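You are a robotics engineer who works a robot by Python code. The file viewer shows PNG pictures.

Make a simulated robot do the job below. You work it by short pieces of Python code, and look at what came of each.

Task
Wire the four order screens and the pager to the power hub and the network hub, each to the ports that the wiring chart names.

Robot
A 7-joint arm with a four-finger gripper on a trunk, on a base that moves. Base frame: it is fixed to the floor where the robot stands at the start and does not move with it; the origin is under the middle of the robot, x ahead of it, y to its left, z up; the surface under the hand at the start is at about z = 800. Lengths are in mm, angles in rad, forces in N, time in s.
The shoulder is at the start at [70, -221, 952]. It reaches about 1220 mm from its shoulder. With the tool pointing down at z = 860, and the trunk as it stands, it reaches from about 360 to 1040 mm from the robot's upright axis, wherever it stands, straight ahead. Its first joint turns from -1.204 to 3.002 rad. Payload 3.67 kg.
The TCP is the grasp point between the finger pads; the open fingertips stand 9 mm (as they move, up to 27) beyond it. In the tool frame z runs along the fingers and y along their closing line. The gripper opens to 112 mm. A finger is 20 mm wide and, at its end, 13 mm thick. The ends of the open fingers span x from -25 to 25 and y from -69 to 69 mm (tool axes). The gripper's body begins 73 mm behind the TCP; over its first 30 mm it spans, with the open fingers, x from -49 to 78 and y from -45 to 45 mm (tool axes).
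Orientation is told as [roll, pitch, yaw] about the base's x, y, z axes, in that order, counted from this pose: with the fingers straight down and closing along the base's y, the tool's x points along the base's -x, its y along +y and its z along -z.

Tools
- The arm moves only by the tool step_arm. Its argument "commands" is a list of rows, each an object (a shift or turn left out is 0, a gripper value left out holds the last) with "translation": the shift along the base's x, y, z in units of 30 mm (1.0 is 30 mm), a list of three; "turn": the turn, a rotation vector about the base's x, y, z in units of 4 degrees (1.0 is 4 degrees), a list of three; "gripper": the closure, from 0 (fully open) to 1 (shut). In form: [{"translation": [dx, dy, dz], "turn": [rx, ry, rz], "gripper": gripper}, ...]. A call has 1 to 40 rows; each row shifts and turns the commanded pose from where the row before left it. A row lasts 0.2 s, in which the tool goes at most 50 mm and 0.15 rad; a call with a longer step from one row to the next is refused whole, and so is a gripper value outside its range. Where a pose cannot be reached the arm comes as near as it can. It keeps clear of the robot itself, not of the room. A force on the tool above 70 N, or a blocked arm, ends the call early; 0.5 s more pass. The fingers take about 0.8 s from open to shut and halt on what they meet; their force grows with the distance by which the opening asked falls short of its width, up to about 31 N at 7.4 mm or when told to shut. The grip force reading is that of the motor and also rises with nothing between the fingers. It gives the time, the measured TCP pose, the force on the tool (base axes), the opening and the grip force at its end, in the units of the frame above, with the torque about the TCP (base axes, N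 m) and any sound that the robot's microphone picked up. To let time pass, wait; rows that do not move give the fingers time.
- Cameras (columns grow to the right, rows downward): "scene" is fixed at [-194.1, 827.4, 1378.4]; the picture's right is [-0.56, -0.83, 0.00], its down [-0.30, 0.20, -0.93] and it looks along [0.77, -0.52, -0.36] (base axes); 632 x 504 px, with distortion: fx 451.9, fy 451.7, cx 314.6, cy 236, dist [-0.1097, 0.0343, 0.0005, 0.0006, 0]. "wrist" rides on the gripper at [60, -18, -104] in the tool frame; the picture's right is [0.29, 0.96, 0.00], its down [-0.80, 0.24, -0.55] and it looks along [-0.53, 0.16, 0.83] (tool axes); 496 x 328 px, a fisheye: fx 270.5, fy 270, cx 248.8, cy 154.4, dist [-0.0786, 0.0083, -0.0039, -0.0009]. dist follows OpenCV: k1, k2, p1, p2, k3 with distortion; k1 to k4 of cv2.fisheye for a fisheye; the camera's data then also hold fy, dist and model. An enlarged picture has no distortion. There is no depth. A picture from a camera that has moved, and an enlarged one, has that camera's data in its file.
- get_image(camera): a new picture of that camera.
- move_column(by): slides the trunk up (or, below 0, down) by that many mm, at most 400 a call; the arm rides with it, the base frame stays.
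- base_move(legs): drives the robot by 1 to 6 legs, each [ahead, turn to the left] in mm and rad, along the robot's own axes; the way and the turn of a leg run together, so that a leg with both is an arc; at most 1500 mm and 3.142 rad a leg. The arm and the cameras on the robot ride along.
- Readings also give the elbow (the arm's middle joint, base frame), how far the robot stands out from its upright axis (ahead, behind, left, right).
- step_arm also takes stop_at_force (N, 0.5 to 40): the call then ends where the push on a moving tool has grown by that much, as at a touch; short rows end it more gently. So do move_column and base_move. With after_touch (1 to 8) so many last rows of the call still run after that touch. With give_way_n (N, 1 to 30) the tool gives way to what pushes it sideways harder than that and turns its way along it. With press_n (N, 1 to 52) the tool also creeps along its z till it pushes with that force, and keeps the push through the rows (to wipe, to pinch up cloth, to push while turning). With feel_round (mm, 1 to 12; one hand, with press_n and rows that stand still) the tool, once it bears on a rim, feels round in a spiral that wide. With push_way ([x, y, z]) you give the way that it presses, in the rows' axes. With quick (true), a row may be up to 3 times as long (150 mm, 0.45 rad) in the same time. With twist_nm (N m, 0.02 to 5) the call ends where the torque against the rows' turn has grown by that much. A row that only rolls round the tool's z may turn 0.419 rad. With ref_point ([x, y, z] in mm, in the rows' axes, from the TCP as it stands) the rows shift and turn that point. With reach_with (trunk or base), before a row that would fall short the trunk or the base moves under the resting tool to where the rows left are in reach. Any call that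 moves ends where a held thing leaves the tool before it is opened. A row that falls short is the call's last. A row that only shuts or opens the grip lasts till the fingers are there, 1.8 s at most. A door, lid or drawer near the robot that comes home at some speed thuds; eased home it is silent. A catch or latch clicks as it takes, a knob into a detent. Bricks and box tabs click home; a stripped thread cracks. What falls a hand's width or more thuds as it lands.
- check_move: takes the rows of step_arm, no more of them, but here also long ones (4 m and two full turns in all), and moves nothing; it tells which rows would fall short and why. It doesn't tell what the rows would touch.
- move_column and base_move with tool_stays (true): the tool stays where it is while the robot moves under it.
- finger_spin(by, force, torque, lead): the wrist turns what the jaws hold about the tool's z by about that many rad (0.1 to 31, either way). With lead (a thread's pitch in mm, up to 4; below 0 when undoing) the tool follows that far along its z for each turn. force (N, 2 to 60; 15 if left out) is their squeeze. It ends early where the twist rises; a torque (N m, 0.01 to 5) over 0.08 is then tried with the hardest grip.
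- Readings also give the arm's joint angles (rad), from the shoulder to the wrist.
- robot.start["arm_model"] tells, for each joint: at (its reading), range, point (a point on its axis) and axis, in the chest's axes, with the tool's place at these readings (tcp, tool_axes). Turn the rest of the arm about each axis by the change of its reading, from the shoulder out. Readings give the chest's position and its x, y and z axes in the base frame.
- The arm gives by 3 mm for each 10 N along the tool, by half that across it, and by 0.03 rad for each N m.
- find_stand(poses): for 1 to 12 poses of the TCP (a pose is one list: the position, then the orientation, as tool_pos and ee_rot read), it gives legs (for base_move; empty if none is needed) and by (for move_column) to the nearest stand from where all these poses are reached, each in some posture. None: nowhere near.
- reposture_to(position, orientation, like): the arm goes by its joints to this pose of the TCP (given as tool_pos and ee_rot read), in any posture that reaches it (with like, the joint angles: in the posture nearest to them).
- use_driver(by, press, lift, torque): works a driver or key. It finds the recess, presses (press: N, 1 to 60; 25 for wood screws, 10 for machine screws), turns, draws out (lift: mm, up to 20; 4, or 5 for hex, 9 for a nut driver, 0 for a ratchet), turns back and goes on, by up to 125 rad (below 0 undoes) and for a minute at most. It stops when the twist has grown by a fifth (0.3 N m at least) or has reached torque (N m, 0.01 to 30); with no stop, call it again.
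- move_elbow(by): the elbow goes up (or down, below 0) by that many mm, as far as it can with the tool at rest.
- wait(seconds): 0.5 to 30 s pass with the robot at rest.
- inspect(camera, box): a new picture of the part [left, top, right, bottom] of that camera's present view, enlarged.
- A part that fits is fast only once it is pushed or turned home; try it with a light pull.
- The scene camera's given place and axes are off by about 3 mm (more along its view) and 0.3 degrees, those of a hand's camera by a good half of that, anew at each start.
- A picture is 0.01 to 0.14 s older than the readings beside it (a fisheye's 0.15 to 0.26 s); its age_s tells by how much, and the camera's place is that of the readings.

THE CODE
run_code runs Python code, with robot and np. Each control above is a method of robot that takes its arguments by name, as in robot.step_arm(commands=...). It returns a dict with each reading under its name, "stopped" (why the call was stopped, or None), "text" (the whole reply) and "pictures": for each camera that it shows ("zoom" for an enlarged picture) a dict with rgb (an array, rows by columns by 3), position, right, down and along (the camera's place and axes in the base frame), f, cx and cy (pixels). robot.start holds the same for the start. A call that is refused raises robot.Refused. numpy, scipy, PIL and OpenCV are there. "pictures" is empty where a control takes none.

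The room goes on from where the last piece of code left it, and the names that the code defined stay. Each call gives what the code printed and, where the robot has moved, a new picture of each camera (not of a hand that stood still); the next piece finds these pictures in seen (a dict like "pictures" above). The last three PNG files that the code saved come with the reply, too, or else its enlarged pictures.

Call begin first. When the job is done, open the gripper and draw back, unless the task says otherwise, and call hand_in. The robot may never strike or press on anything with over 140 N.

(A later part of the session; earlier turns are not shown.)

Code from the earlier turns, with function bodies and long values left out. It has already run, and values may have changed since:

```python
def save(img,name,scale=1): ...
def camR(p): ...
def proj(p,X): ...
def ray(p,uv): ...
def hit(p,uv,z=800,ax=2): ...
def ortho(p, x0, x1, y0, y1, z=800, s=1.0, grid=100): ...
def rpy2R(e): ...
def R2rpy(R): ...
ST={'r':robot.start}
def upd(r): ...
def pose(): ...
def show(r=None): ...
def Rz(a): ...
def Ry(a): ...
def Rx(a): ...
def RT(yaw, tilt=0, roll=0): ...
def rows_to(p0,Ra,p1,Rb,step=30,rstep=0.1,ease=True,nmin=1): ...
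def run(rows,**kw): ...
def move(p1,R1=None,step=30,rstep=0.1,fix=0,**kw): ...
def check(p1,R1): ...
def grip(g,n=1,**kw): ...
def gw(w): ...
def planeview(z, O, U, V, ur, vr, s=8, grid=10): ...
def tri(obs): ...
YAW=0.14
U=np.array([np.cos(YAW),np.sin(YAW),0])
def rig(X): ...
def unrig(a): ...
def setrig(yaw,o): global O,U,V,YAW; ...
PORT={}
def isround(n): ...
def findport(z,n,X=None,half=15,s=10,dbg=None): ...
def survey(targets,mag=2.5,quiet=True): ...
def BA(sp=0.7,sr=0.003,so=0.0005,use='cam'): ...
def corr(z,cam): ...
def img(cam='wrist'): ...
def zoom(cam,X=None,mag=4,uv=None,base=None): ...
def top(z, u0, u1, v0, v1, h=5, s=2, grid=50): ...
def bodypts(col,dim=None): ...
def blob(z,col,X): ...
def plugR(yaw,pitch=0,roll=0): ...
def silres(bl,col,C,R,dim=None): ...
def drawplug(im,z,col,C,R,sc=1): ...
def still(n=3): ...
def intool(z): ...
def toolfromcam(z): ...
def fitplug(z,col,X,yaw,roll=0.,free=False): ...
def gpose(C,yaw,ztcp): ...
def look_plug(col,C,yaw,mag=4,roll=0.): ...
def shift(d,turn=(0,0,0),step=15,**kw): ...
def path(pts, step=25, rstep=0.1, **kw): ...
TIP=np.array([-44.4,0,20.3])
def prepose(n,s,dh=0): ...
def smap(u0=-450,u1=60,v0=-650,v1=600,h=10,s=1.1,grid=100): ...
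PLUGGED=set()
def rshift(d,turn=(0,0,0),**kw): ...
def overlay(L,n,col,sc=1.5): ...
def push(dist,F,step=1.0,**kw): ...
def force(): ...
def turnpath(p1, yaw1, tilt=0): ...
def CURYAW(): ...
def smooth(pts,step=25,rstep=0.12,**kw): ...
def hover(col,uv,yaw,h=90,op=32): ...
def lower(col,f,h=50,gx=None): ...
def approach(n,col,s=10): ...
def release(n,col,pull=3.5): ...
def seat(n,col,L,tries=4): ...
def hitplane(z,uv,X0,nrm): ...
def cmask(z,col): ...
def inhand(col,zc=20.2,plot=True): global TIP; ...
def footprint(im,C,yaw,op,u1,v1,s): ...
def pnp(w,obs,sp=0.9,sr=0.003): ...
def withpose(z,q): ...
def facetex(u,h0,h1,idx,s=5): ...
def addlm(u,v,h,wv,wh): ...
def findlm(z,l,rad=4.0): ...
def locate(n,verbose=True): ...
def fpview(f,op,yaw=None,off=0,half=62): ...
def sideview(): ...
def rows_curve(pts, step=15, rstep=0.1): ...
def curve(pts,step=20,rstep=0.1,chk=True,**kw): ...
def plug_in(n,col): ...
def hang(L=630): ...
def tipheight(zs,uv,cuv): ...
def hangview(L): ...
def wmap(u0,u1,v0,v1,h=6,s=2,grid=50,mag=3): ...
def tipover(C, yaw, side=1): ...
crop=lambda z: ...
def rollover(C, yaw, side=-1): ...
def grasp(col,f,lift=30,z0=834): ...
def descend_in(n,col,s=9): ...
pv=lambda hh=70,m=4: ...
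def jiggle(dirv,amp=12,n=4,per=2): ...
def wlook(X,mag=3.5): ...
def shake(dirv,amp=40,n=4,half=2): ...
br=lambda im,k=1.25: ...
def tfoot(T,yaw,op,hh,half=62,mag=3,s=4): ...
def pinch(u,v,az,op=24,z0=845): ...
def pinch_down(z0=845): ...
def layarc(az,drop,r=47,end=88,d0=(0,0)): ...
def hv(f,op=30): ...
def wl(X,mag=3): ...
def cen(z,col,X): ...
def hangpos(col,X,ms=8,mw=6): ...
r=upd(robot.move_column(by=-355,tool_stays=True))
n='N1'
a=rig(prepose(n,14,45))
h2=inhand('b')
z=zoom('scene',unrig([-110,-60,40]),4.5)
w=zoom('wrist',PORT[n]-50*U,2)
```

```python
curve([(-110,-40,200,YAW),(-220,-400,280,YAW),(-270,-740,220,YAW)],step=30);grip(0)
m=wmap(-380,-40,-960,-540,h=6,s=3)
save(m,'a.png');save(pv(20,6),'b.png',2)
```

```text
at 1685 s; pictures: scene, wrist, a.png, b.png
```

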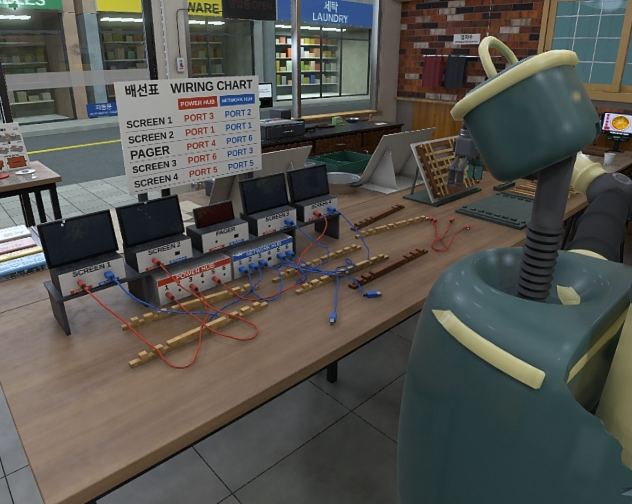

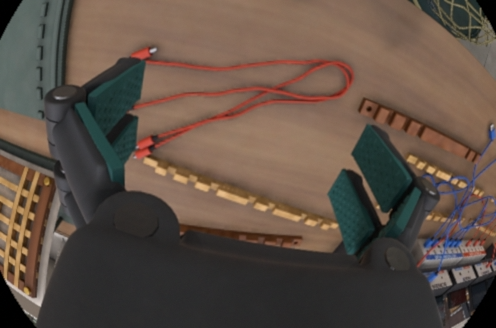

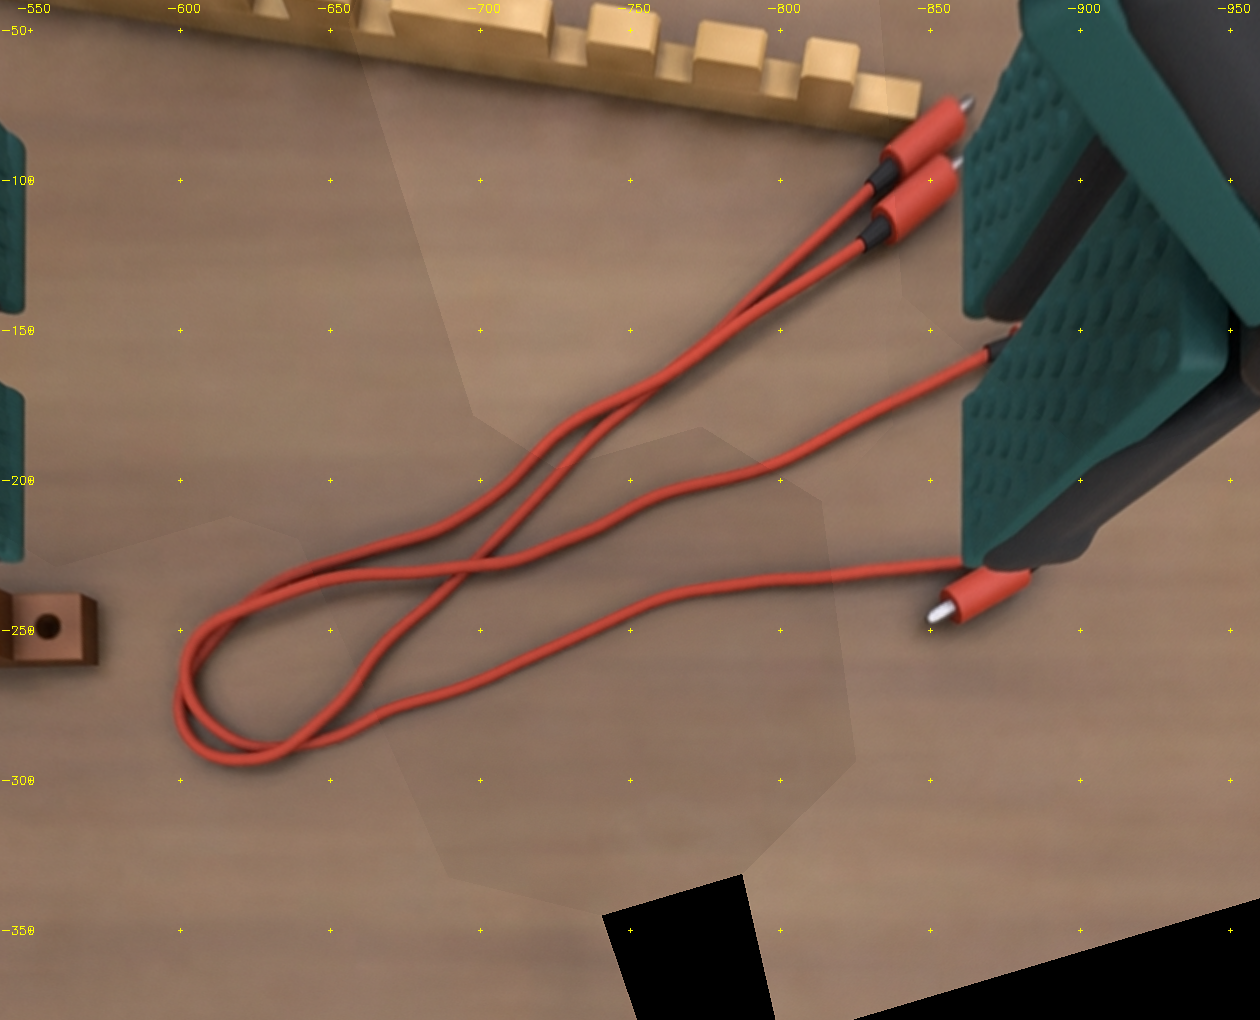

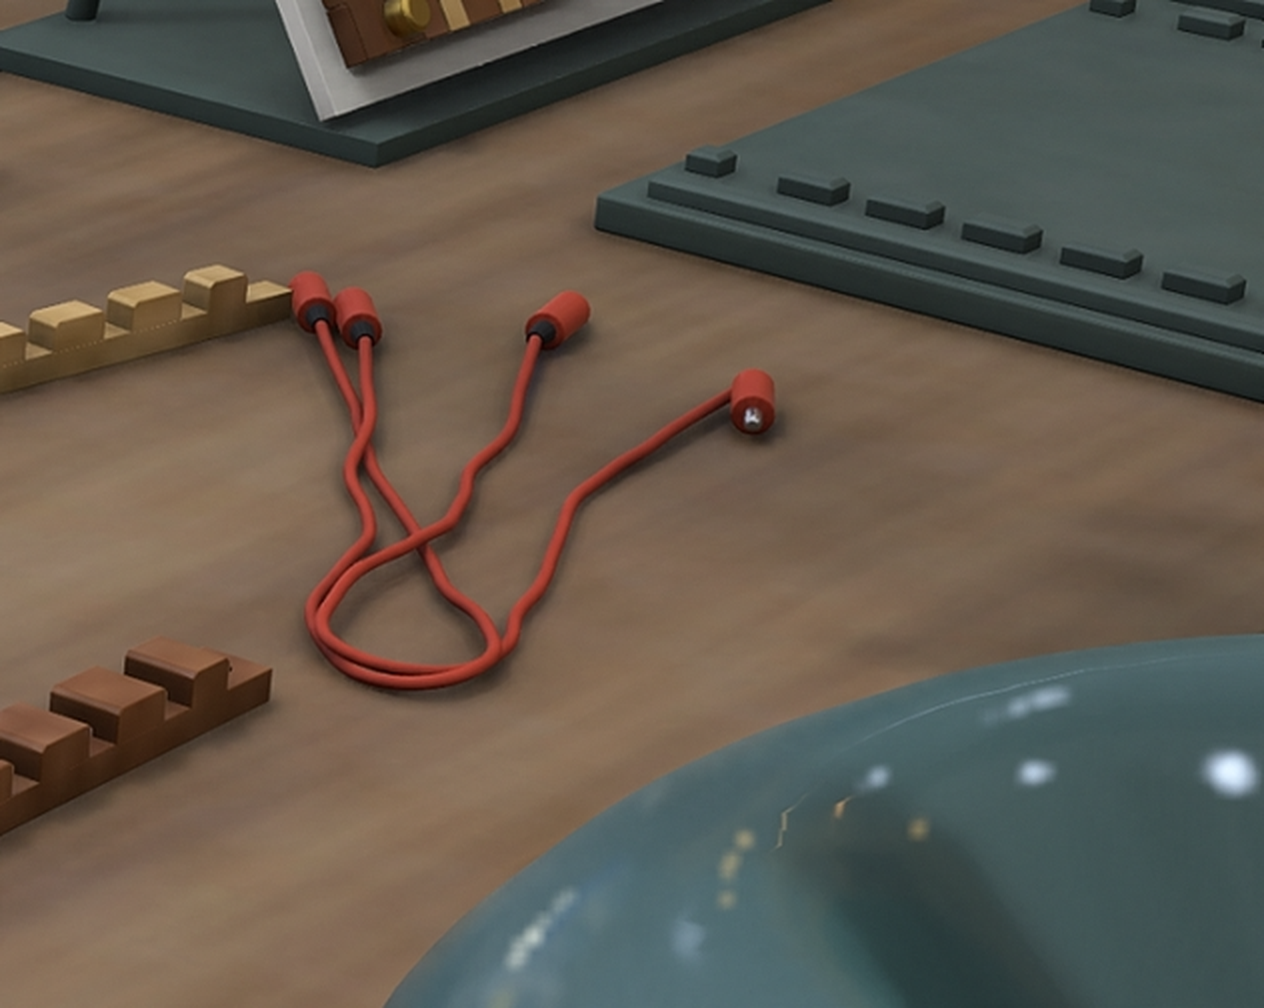

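```python
grip(gw(60))
yw=YAW-np.radians(68)
print(check(unrig([-155,-871,27]),RT(yw))[:200])
curve([(-200,-820,170,YAW-0.7),(-155,-871,110,yw)],step=20)
m=wmap(-260,-50,-960,-770,h=7,s=4,grid=20,mag=2.5);save(m,'a.png');print(ST['r']['joint angles'])
```

```text
every row is in reach
[2.239, 1.063, 0.742, 0.799, -1.211, -1.621, 0.757]
at 1691 s; pictures: scene, wrist, a.png
```

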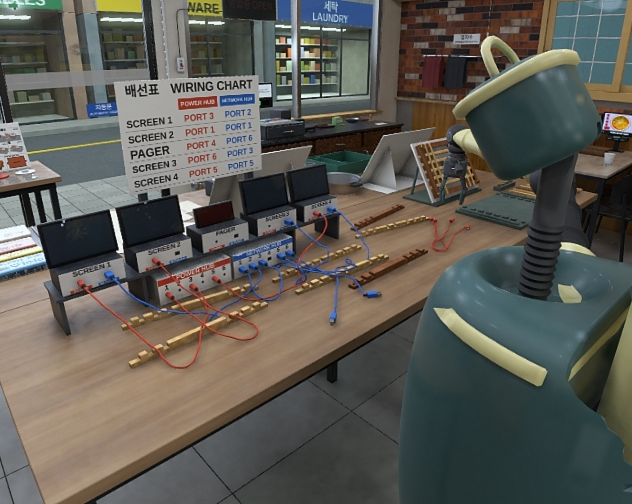

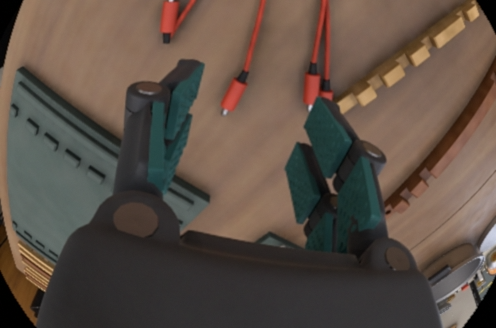

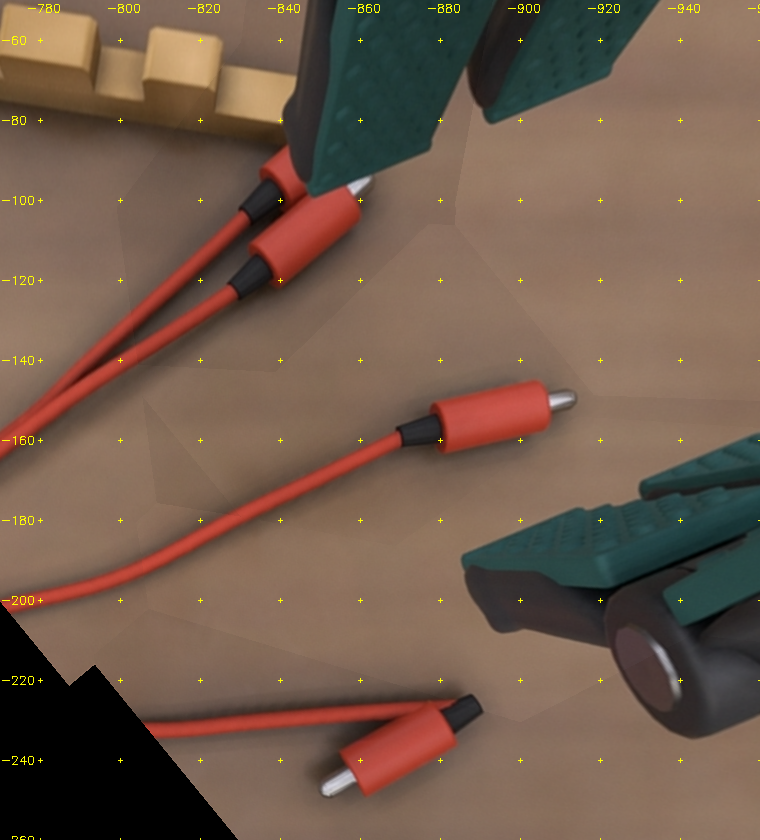

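```python
f=hover('r',(-154,-892),YAW-np.radians(79),h=100,op=60);hv(f)
grip(gw(30));f=lower('r',f,h=50)
h=grasp('r',f,lift=30,z0=834)
save(np.hstack([f['im'],h['im']]),'b.png');print(ST['r']['joint angles'])
```

```text
plug [-152.81 -892.87    7.1 ] yaw -1.346 rms 0.22 rel [-20.32   3.34  90.26] dyaw 0.037 | free h 4.9 pitch 0.05 roll 0.00 rms 0.17
plug [-151.8  -891.28    7.1 ] yaw -1.347 rms 0.29 rel [-17.28  -0.83  45.52] dyaw 0.004 | free h 5.3 pitch 0.14 roll -0.00 rms 0.24
touch 828.2
t 1700.4 p [853.5, -499.4, 828.0] rpy [0.0, 0.003, -1.188] F [-0.3, -0.8, 1.0] T [-0.04, -0.01, 0.0] w 12.8 ff 30.9 stop None
in hand: front x -31.5, right edge y 5.6, width 12.8 TIP [-41.2   0.   20.2]
[2.196, 1.112, 0.752, 0.867, -1.227, -1.555, 0.948]
at 1702 s; pictures: scene, wrist, a.png, b.png
```

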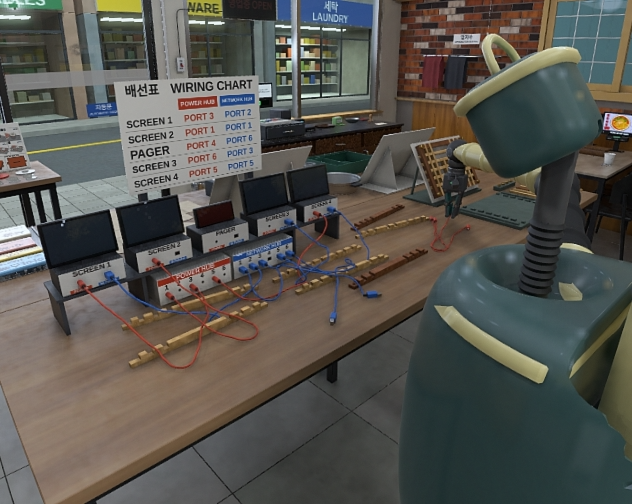

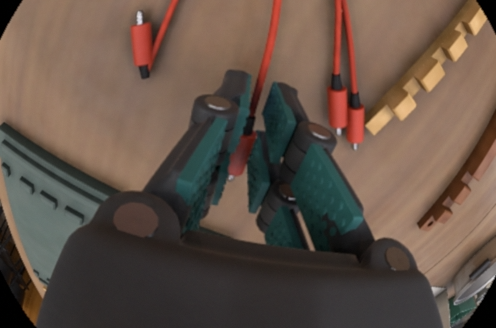

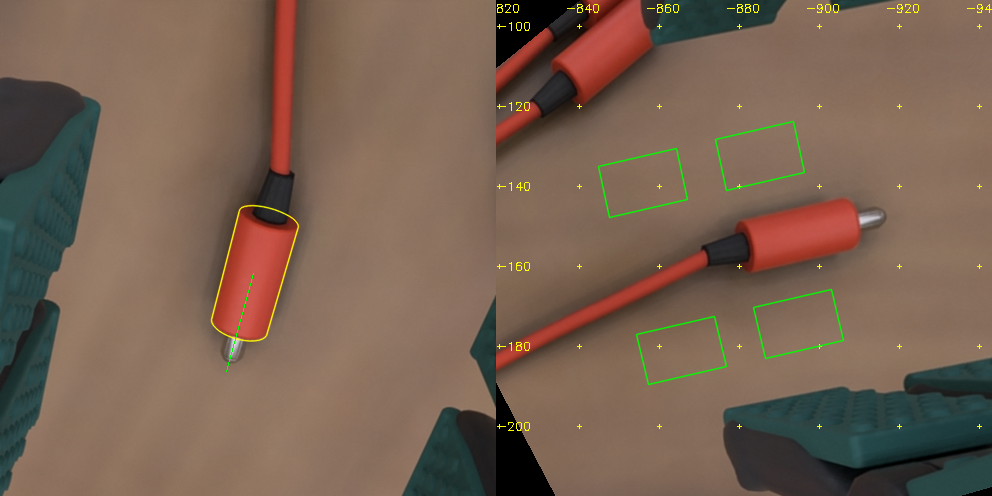

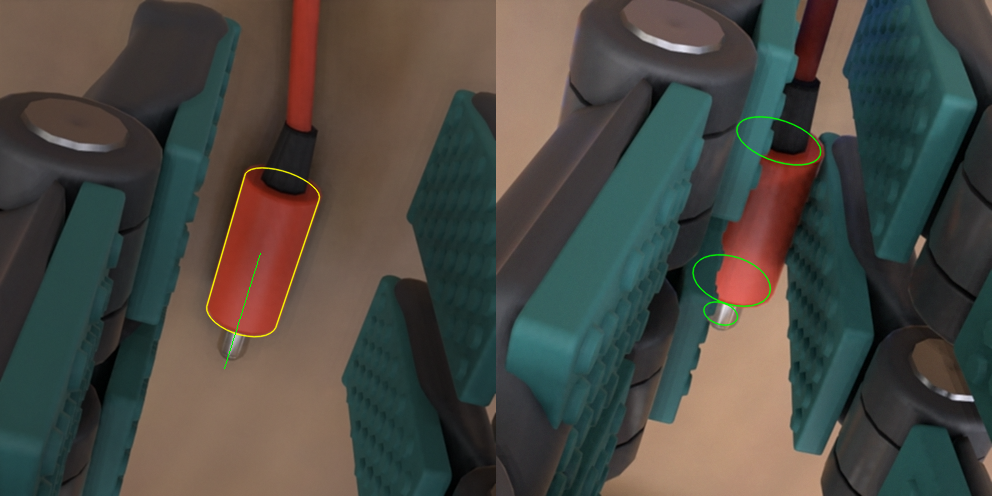

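```python
y=CURYAW();ims=[]
curve([(-180,-830,140,y),(-225,-730,250,y+0.5),(-255,-640,340,YAW)],step=14);ims.append(pv(70,4.5))
for q in [(-270,-590,410,YAW),(-280,-540,460,YAW)]:
    curve([q],step=8);ims.append(pv(70,4.5))
save(np.hstack(ims),'a.png');print(ST['r']['joint angles'])
```

```text
[2.906, 0.953, 0.695, 1.384, -0.991, -2.016, 0.199]
at 1717 s; pictures: scene, wrist, a.png
```

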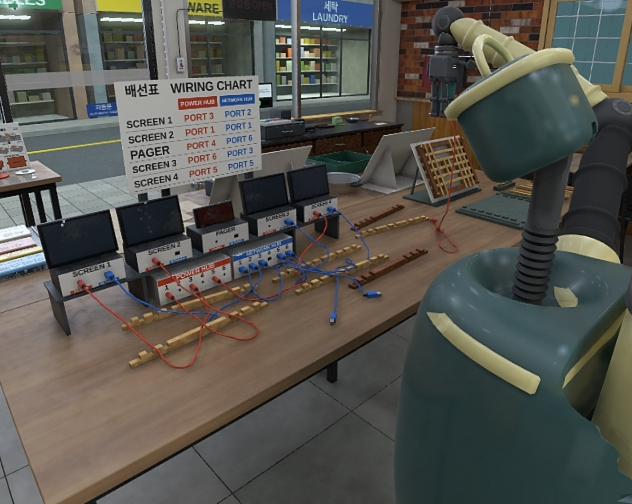

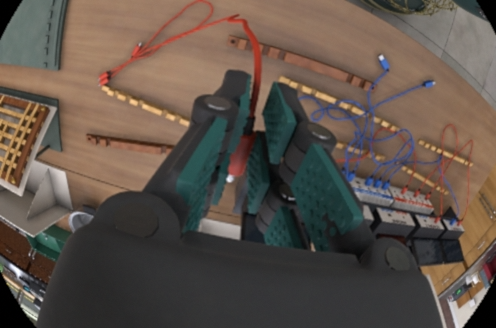

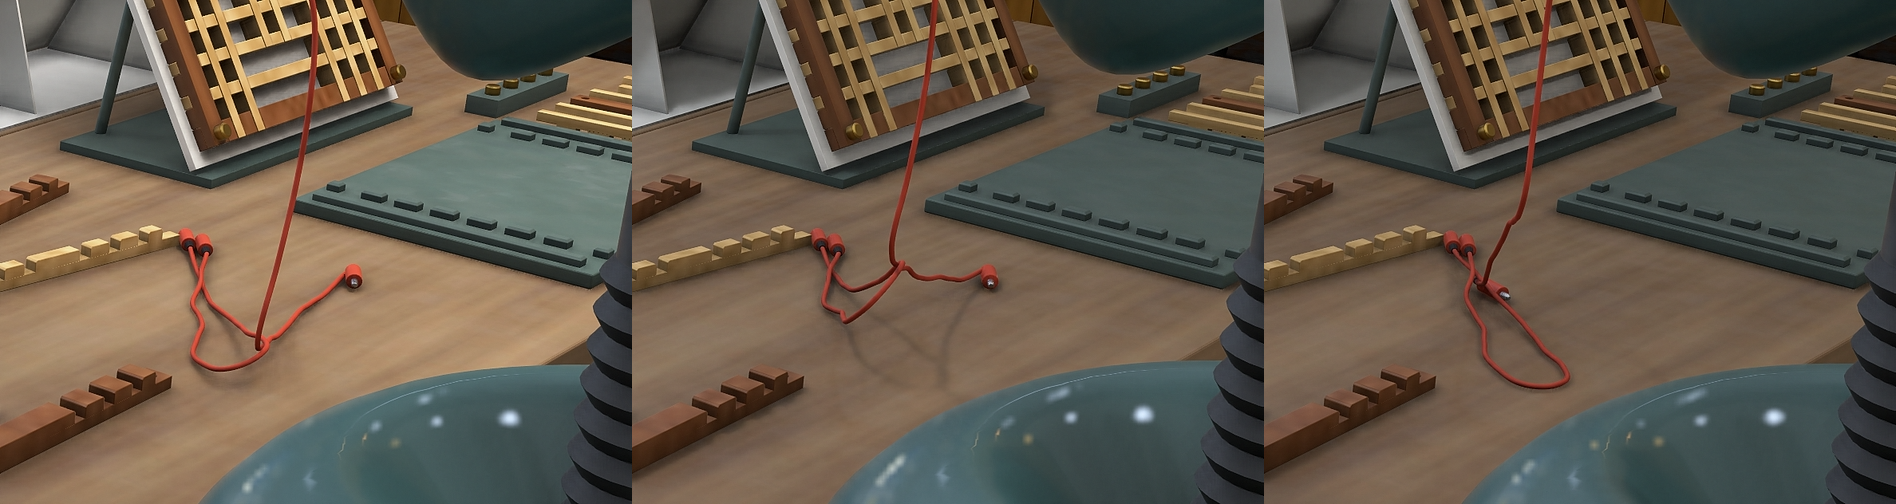

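```python
ims=[wl([-190,-770,10],5)]
r=upd(robot.move_column(by=60));ims.append(wl([-200,-740,20],5))
r=upd(robot.move_column(by=60));ims.append(wl([-220,-700,20],4))
save(np.hstack(ims),'a.png');print(ST['r']['joint angles'],rig(pose()[0]))
```

```text
[2.909, 0.948, 0.684, 1.382, -0.984, -2.014, 0.195] [-280.79 -540.36  579.9 ]
at 1720 s; pictures: scene, wrist, a.png
```

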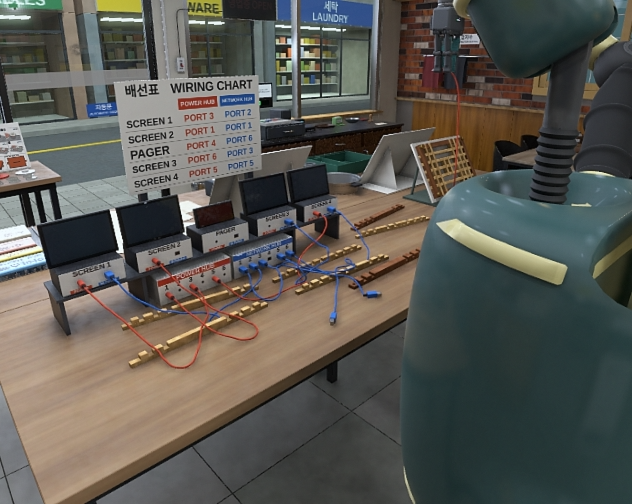

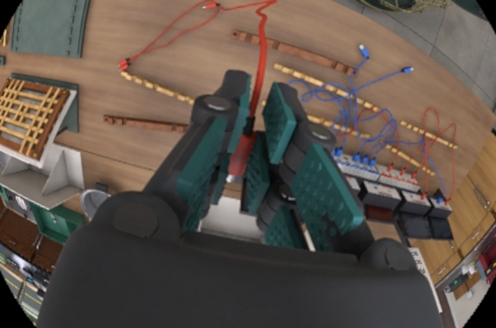

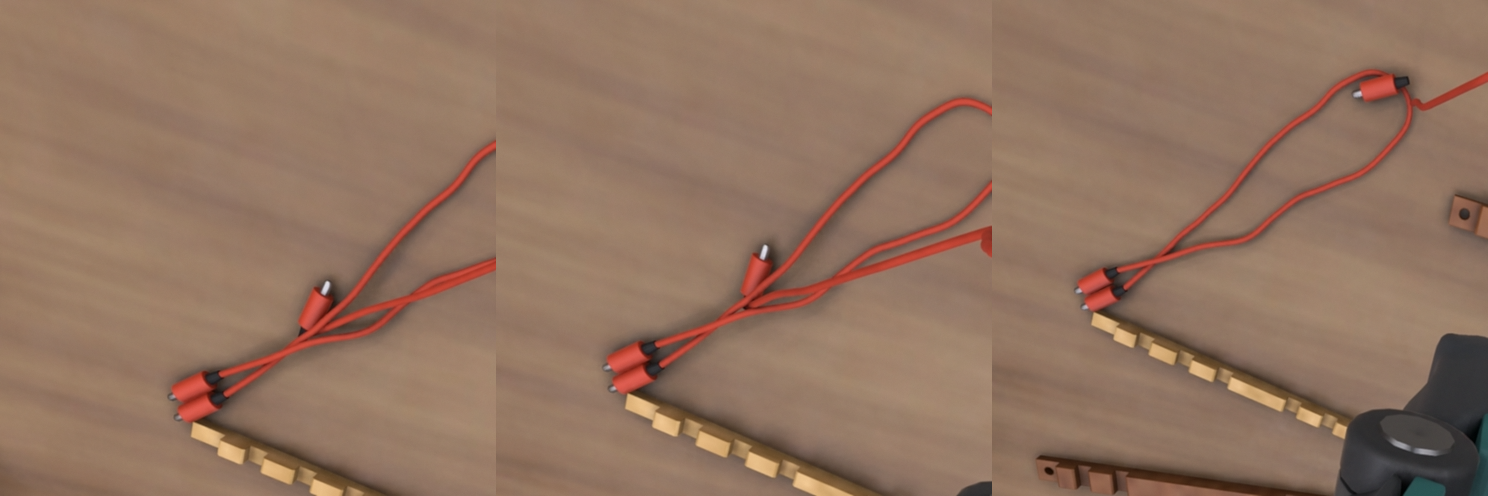

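```python
curve([(-275,-590,600,YAW)],step=8)
r=upd(robot.move_column(by=110));robot.wait(seconds=3)
ims=[wl([-250,-650,40],3)]
r=upd(robot.move_column(by=120,tool_stays=True));ims.append(wl([-250,-650,40],3))
save(np.hstack(ims),'a.png',1.3);print(ST['r']['joint angles'],rig(pose()[0]),r['trunk travel left (down, up)'])
```

```text
[2.957, 1.059, 0.534, 1.496, -1.07, -1.885, 0.159] [-274.48 -590.03  711.  ] [-753.0, 87.0]
at 1733 s; pictures: scene, wrist, a.png
```

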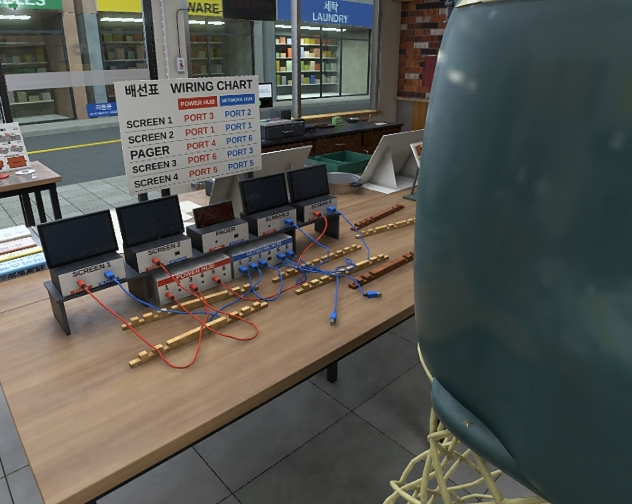

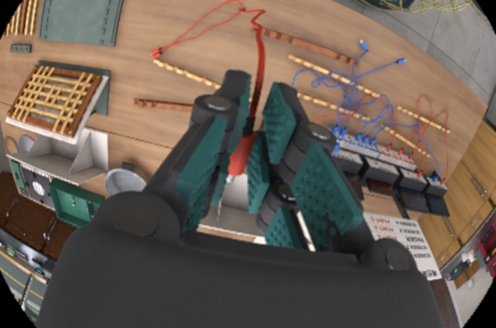

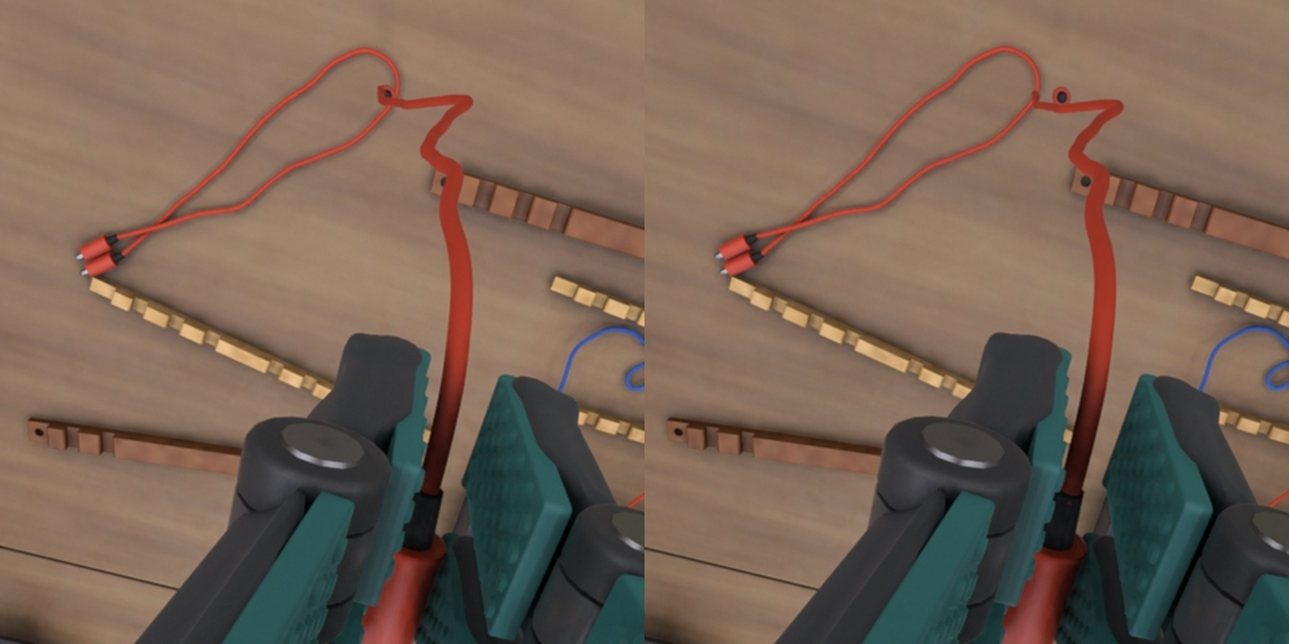

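```python
curve([(-300,-470,705,YAW),(-300,-350,695,YAW)],step=8)
robot.wait(seconds=15)
z=zoom('scene',unrig([-330,-370,50]),5);w=zoom('wrist',unrig([-330,-370,60]),4)
save(np.hstack([z['rgb'][:496],w['rgb']]),'a.png',1.3);print(ST['r']['joint angles'])
```

```text
[2.876, 0.963, 0.752, 1.847, -0.878, -1.759, 0.621]
at 1758 s; pictures: scene, wrist, a.png
```

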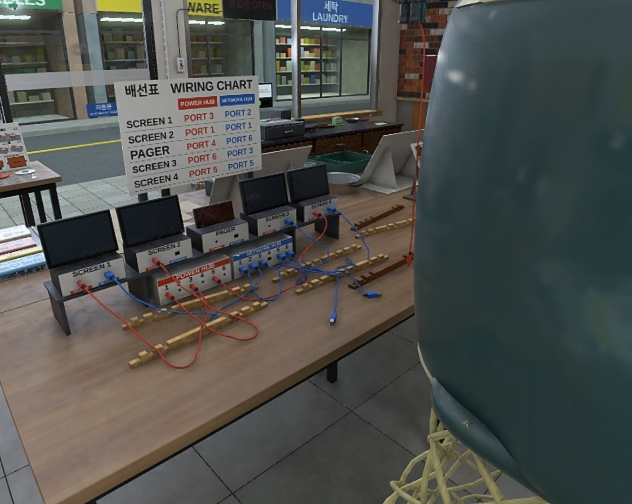

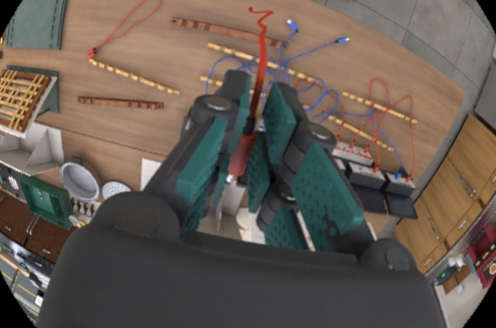

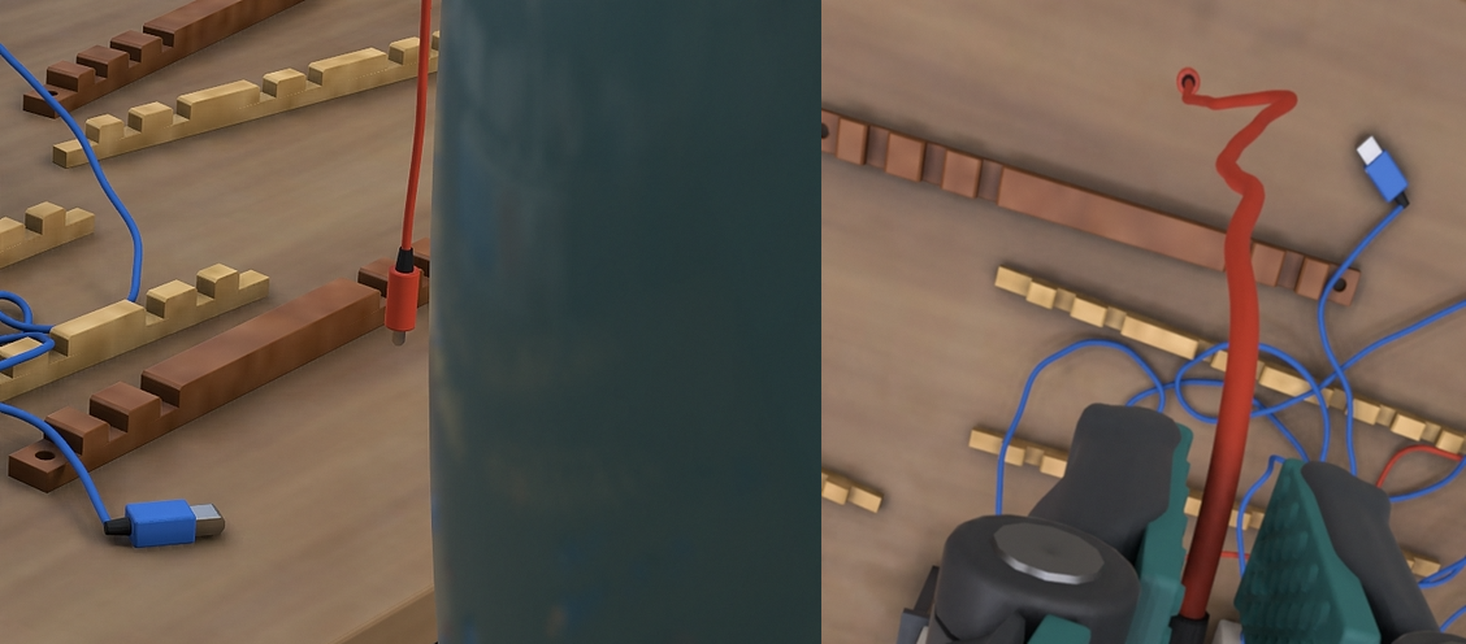

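```python
X,res=tri([(z,np.array([402/1.3,300/1.3])),(w,np.array([1188/1.3-632,80/1.3]))]);X=rig(X);print(X,res,rig(pose()[0]))
tip=X[2]-14-9
layarc(np.radians(10),tip+2,r=46,d0=(-378-X[0],-395-X[1]))
rshift([50,8,-4],step=4)
z=zoom('scene',unrig([-330,-380,20]),5);w=zoom('wrist',unrig([-340,-385,10]),4)
save(np.hstack([z['rgb'][:496],w['rgb']]),'a.png',1.3);print(ST['r']['joint angles'],rig(pose()[0]))
```

```text
[-340.56 -349.94   70.89] [0.08, 0.08] [-300.79 -348.37  695.5 ]
[2.663, 1.031, 0.824, 1.838, -1.035, -1.688, 0.602] [-240.05 -376.18  604.3 ]
at 1779 s; pictures: scene, wrist, a.png
```

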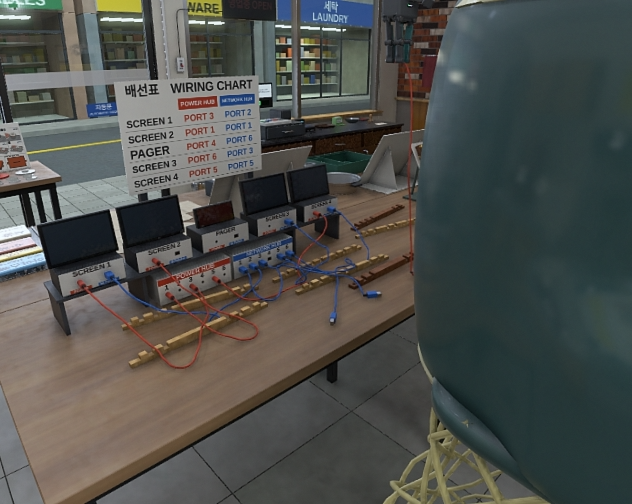

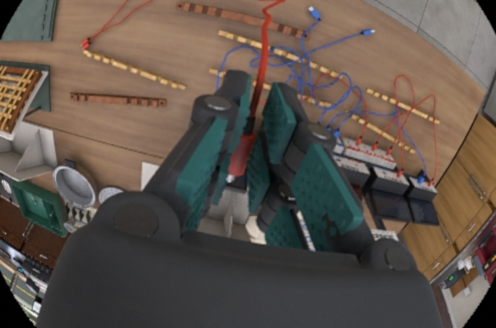

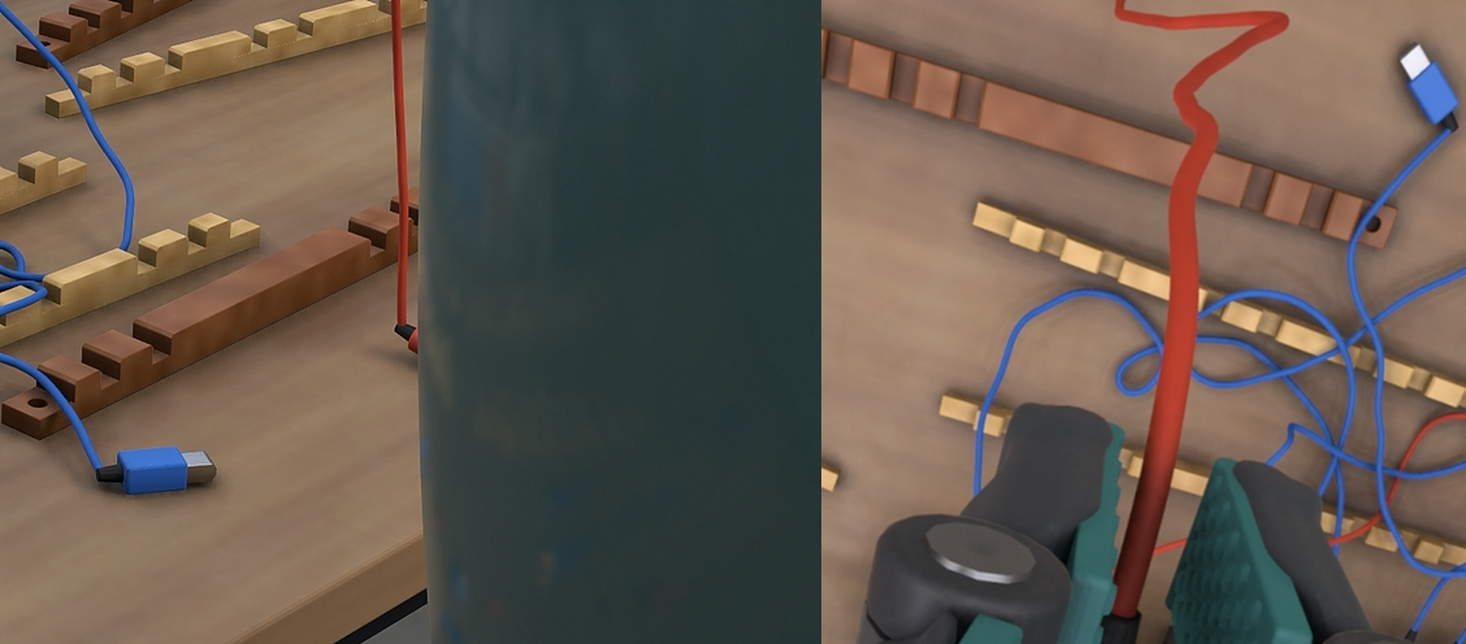

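```python
curve([(-215,-360,540,YAW),(-165,-270,420,YAW),(-120,-180,310,YAW)],step=12)
d=-(r['trunk travel left (down, up)'][0]*-1-400) if False else -(-ST['r']['trunk travel left (down, up)'][0]-400)
r=upd(robot.move_column(by=d,tool_stays=True));print(r['joint angles'],r['trunk travel left (down, up)'],rig(pose()[0]),r['stopped'])
h2=inhand('r');TIP[1]=0.25
n='S3p';a=rig(prepose(n,40,25))
curve([(a[0]-30,a[1],240,YAW),(*a,YAW)],step=15);move(prepose(n,16,0),RT(YAW),step=12)
z=zoom('scene',unrig([-190,-240,60]),3)
save(np.hstack([z['rgb'][:496],h2['im']]),'a.png',1.3)
```

```text
[2.461, 0.613, 0.997, 1.541, -0.883, -1.625, 0.693] [-400.0, 440.0] [-121.67 -179.5   311.7 ] None
in hand: front x -31.5, right edge y 5.5, width 12.8 TIP [-41.22   0.    20.2 ]
at 1797 s; pictures: scene, wrist, a.png
```

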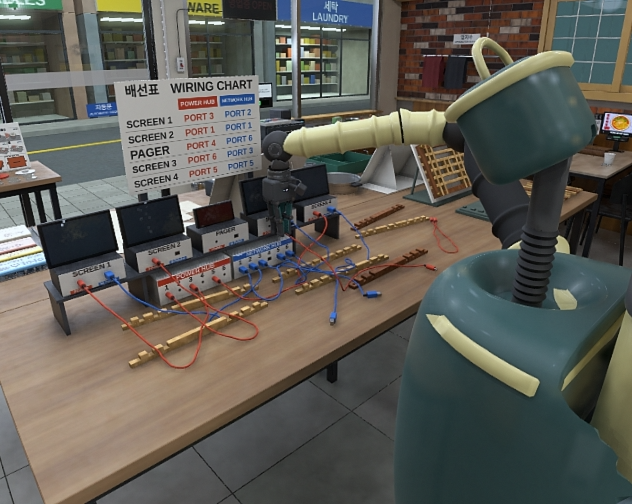

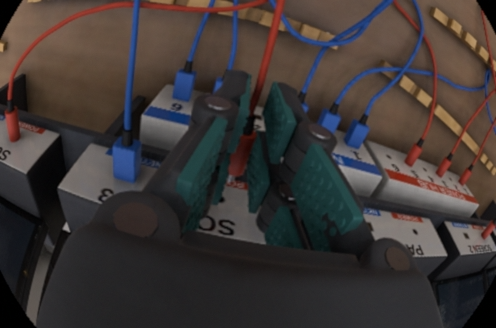

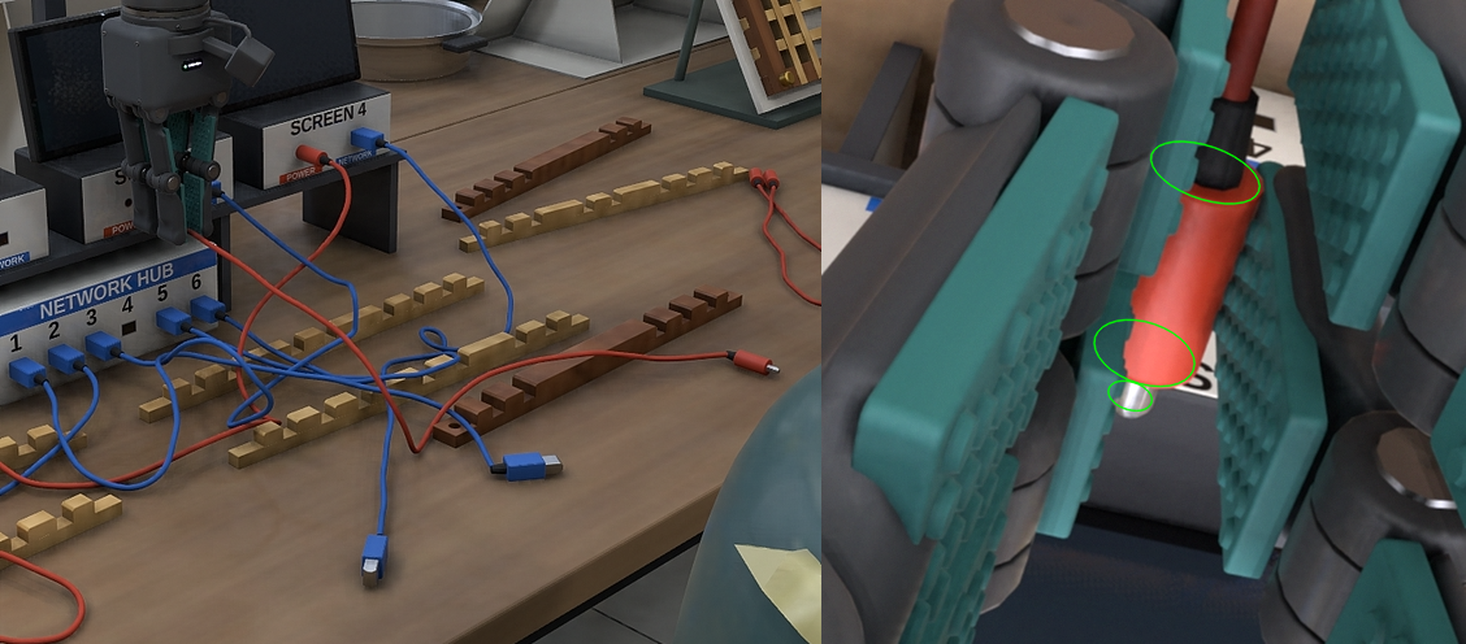

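```python
L,ok=plug_in('S3p','r');print(len(PLUGGED),PLUGGED)
```

```text
tip-port [-16.43   2.15  -0.22] rot [-4. -5. -7.] holes 3 marks 8 res 1.7 dcam [-1.49  0.81  2.5 ]
tip-port [-4.47  0.47 -1.58] rot [-4. -5. -7.] holes 3 marks 10 res 1.5 dcam [-0.55  1.93 -0.2 ]
tip-port [-3.28 -1.14 -0.34] rot [-3. -8. -6.] holes 2 marks 11 res 2.1 dcam [1.66 1.36 2.04]
tip-port [-3.68 -0.97  0.04] rot [-4. -6. -7.] holes 4 marks 12 res 3.4 dcam [-0.32 -1.12 -0.82]
push: rig [ -15.48 -148.32  141.2 ] F [1.39 1.1  0.6 ] | stopped in row 14: the force on the tool changed b | []
tip-port [4.85 0.02 0.27] rot [-4. -3. -4.] holes 3 marks 12 res 1.3 dcam [-1.23 -0.47  1.55]
push: rig [ -11.28 -149.88  142.5 ] F [-11.12   2.04  -0.6 ] |  | ['heard: snap']
tip-port [9.46 0.08 0.3 ] rot [-3. -2. -3.] holes 3 marks 12 res 1.2 dcam [-0.7   1.82 -1.12]
pull test F [ 6.73 -0.34 -0.4 ] depth before/after 9.5 9.7
S3p DONE
15 {'S1n', 'S4n', 'S3p', 'P1', 'S4p', 'S3n', 'P5', 'S2p', 'N5', 'N2', 'S1p', 'P3', 'N3', 'N1', 'N6'}
at 1816 s; pictures: scene, wrist, a.png
```

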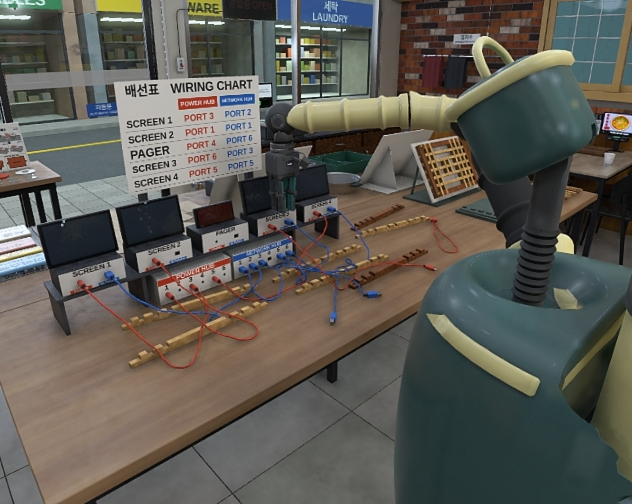

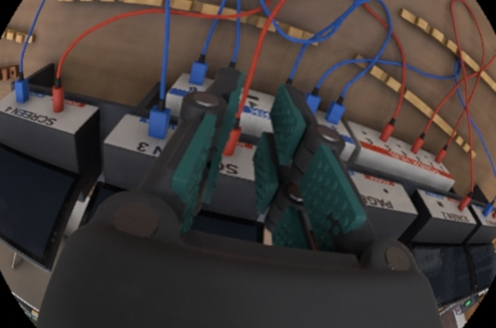

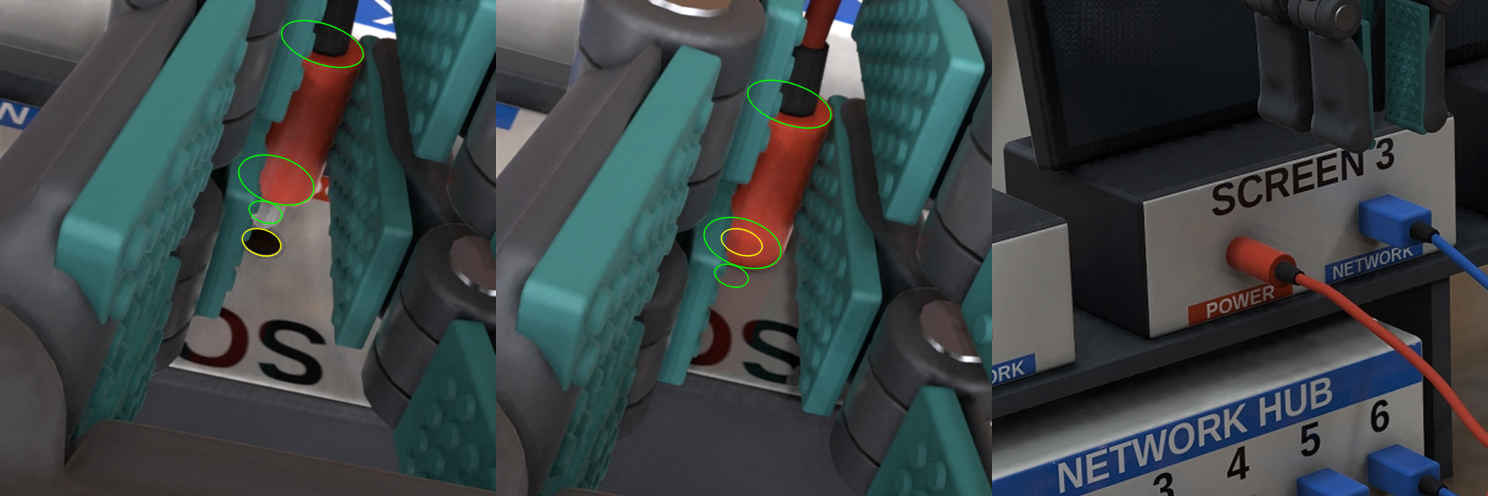

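```python
curve([(-120,-190,270,YAW),(-320,-370,220,YAW)],step=25);grip(0)
m=wmap(-430,-130,-560,-160,h=7,s=2.8)
save(m,'a.png');print(ST['r']['joint angles'])
```

```text
[2.745, 1.176, 0.815, 2.053, -1.065, -1.724, 0.717]
at 1822 s; pictures: scene, wrist, a.png
```

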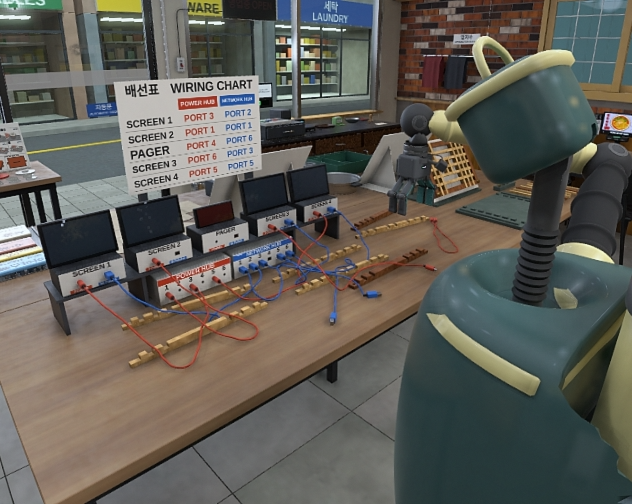

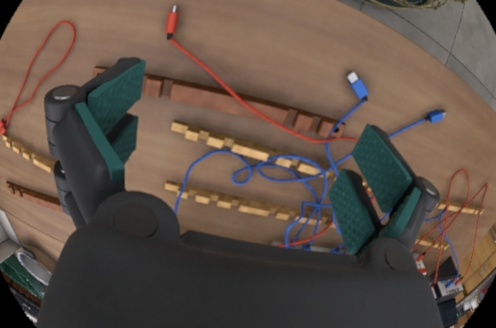

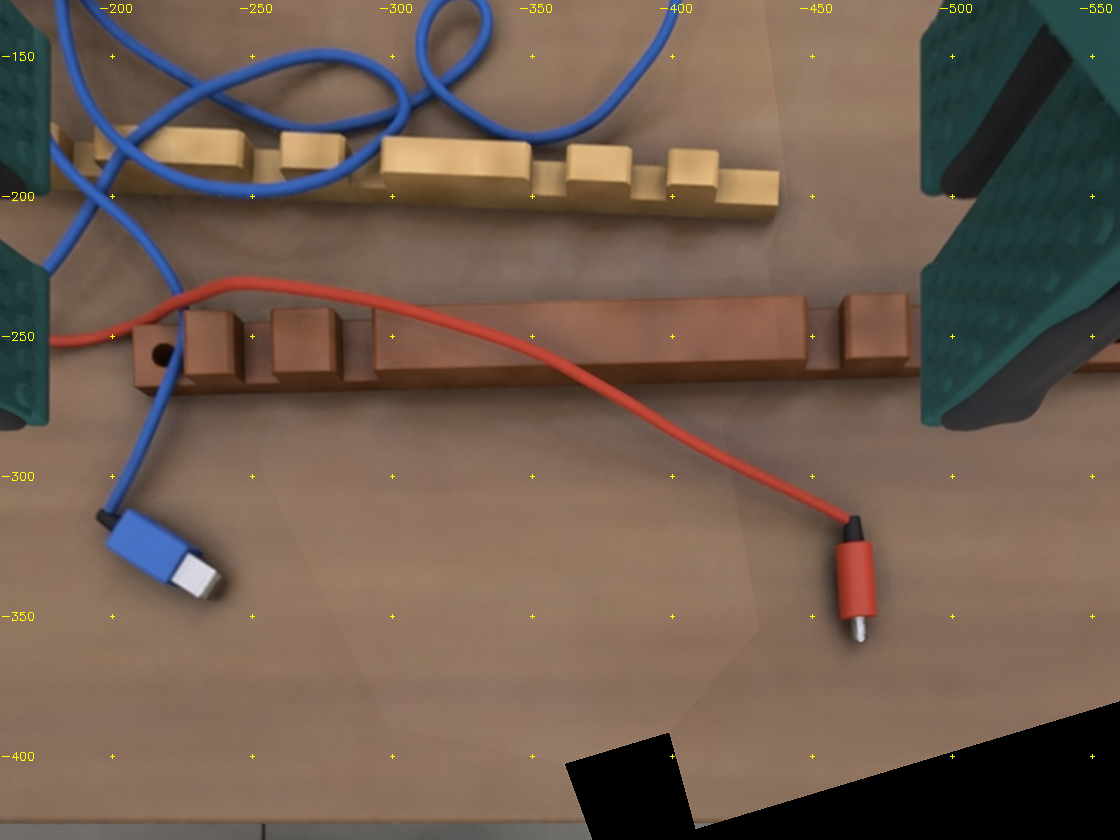

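```python
grip(gw(85))
f=hover('r',(-337,-465.5),YAW+np.radians(183),h=100,op=85);hv(f,85);print(ST['r']['joint angles'])
```

```text
plug [-336.76 -467.36    7.1 ] yaw 3.208 rms 0.17 rel [-17.2    0.62  94.61] dyaw 0.012 | free h 5.9 pitch 0.06 roll 0.00 rms 0.13
[2.487, 1.428, 0.944, 2.058, -1.33, -1.77, -2.618]
at 1832 s; pictures: scene, wrist, a.png
```

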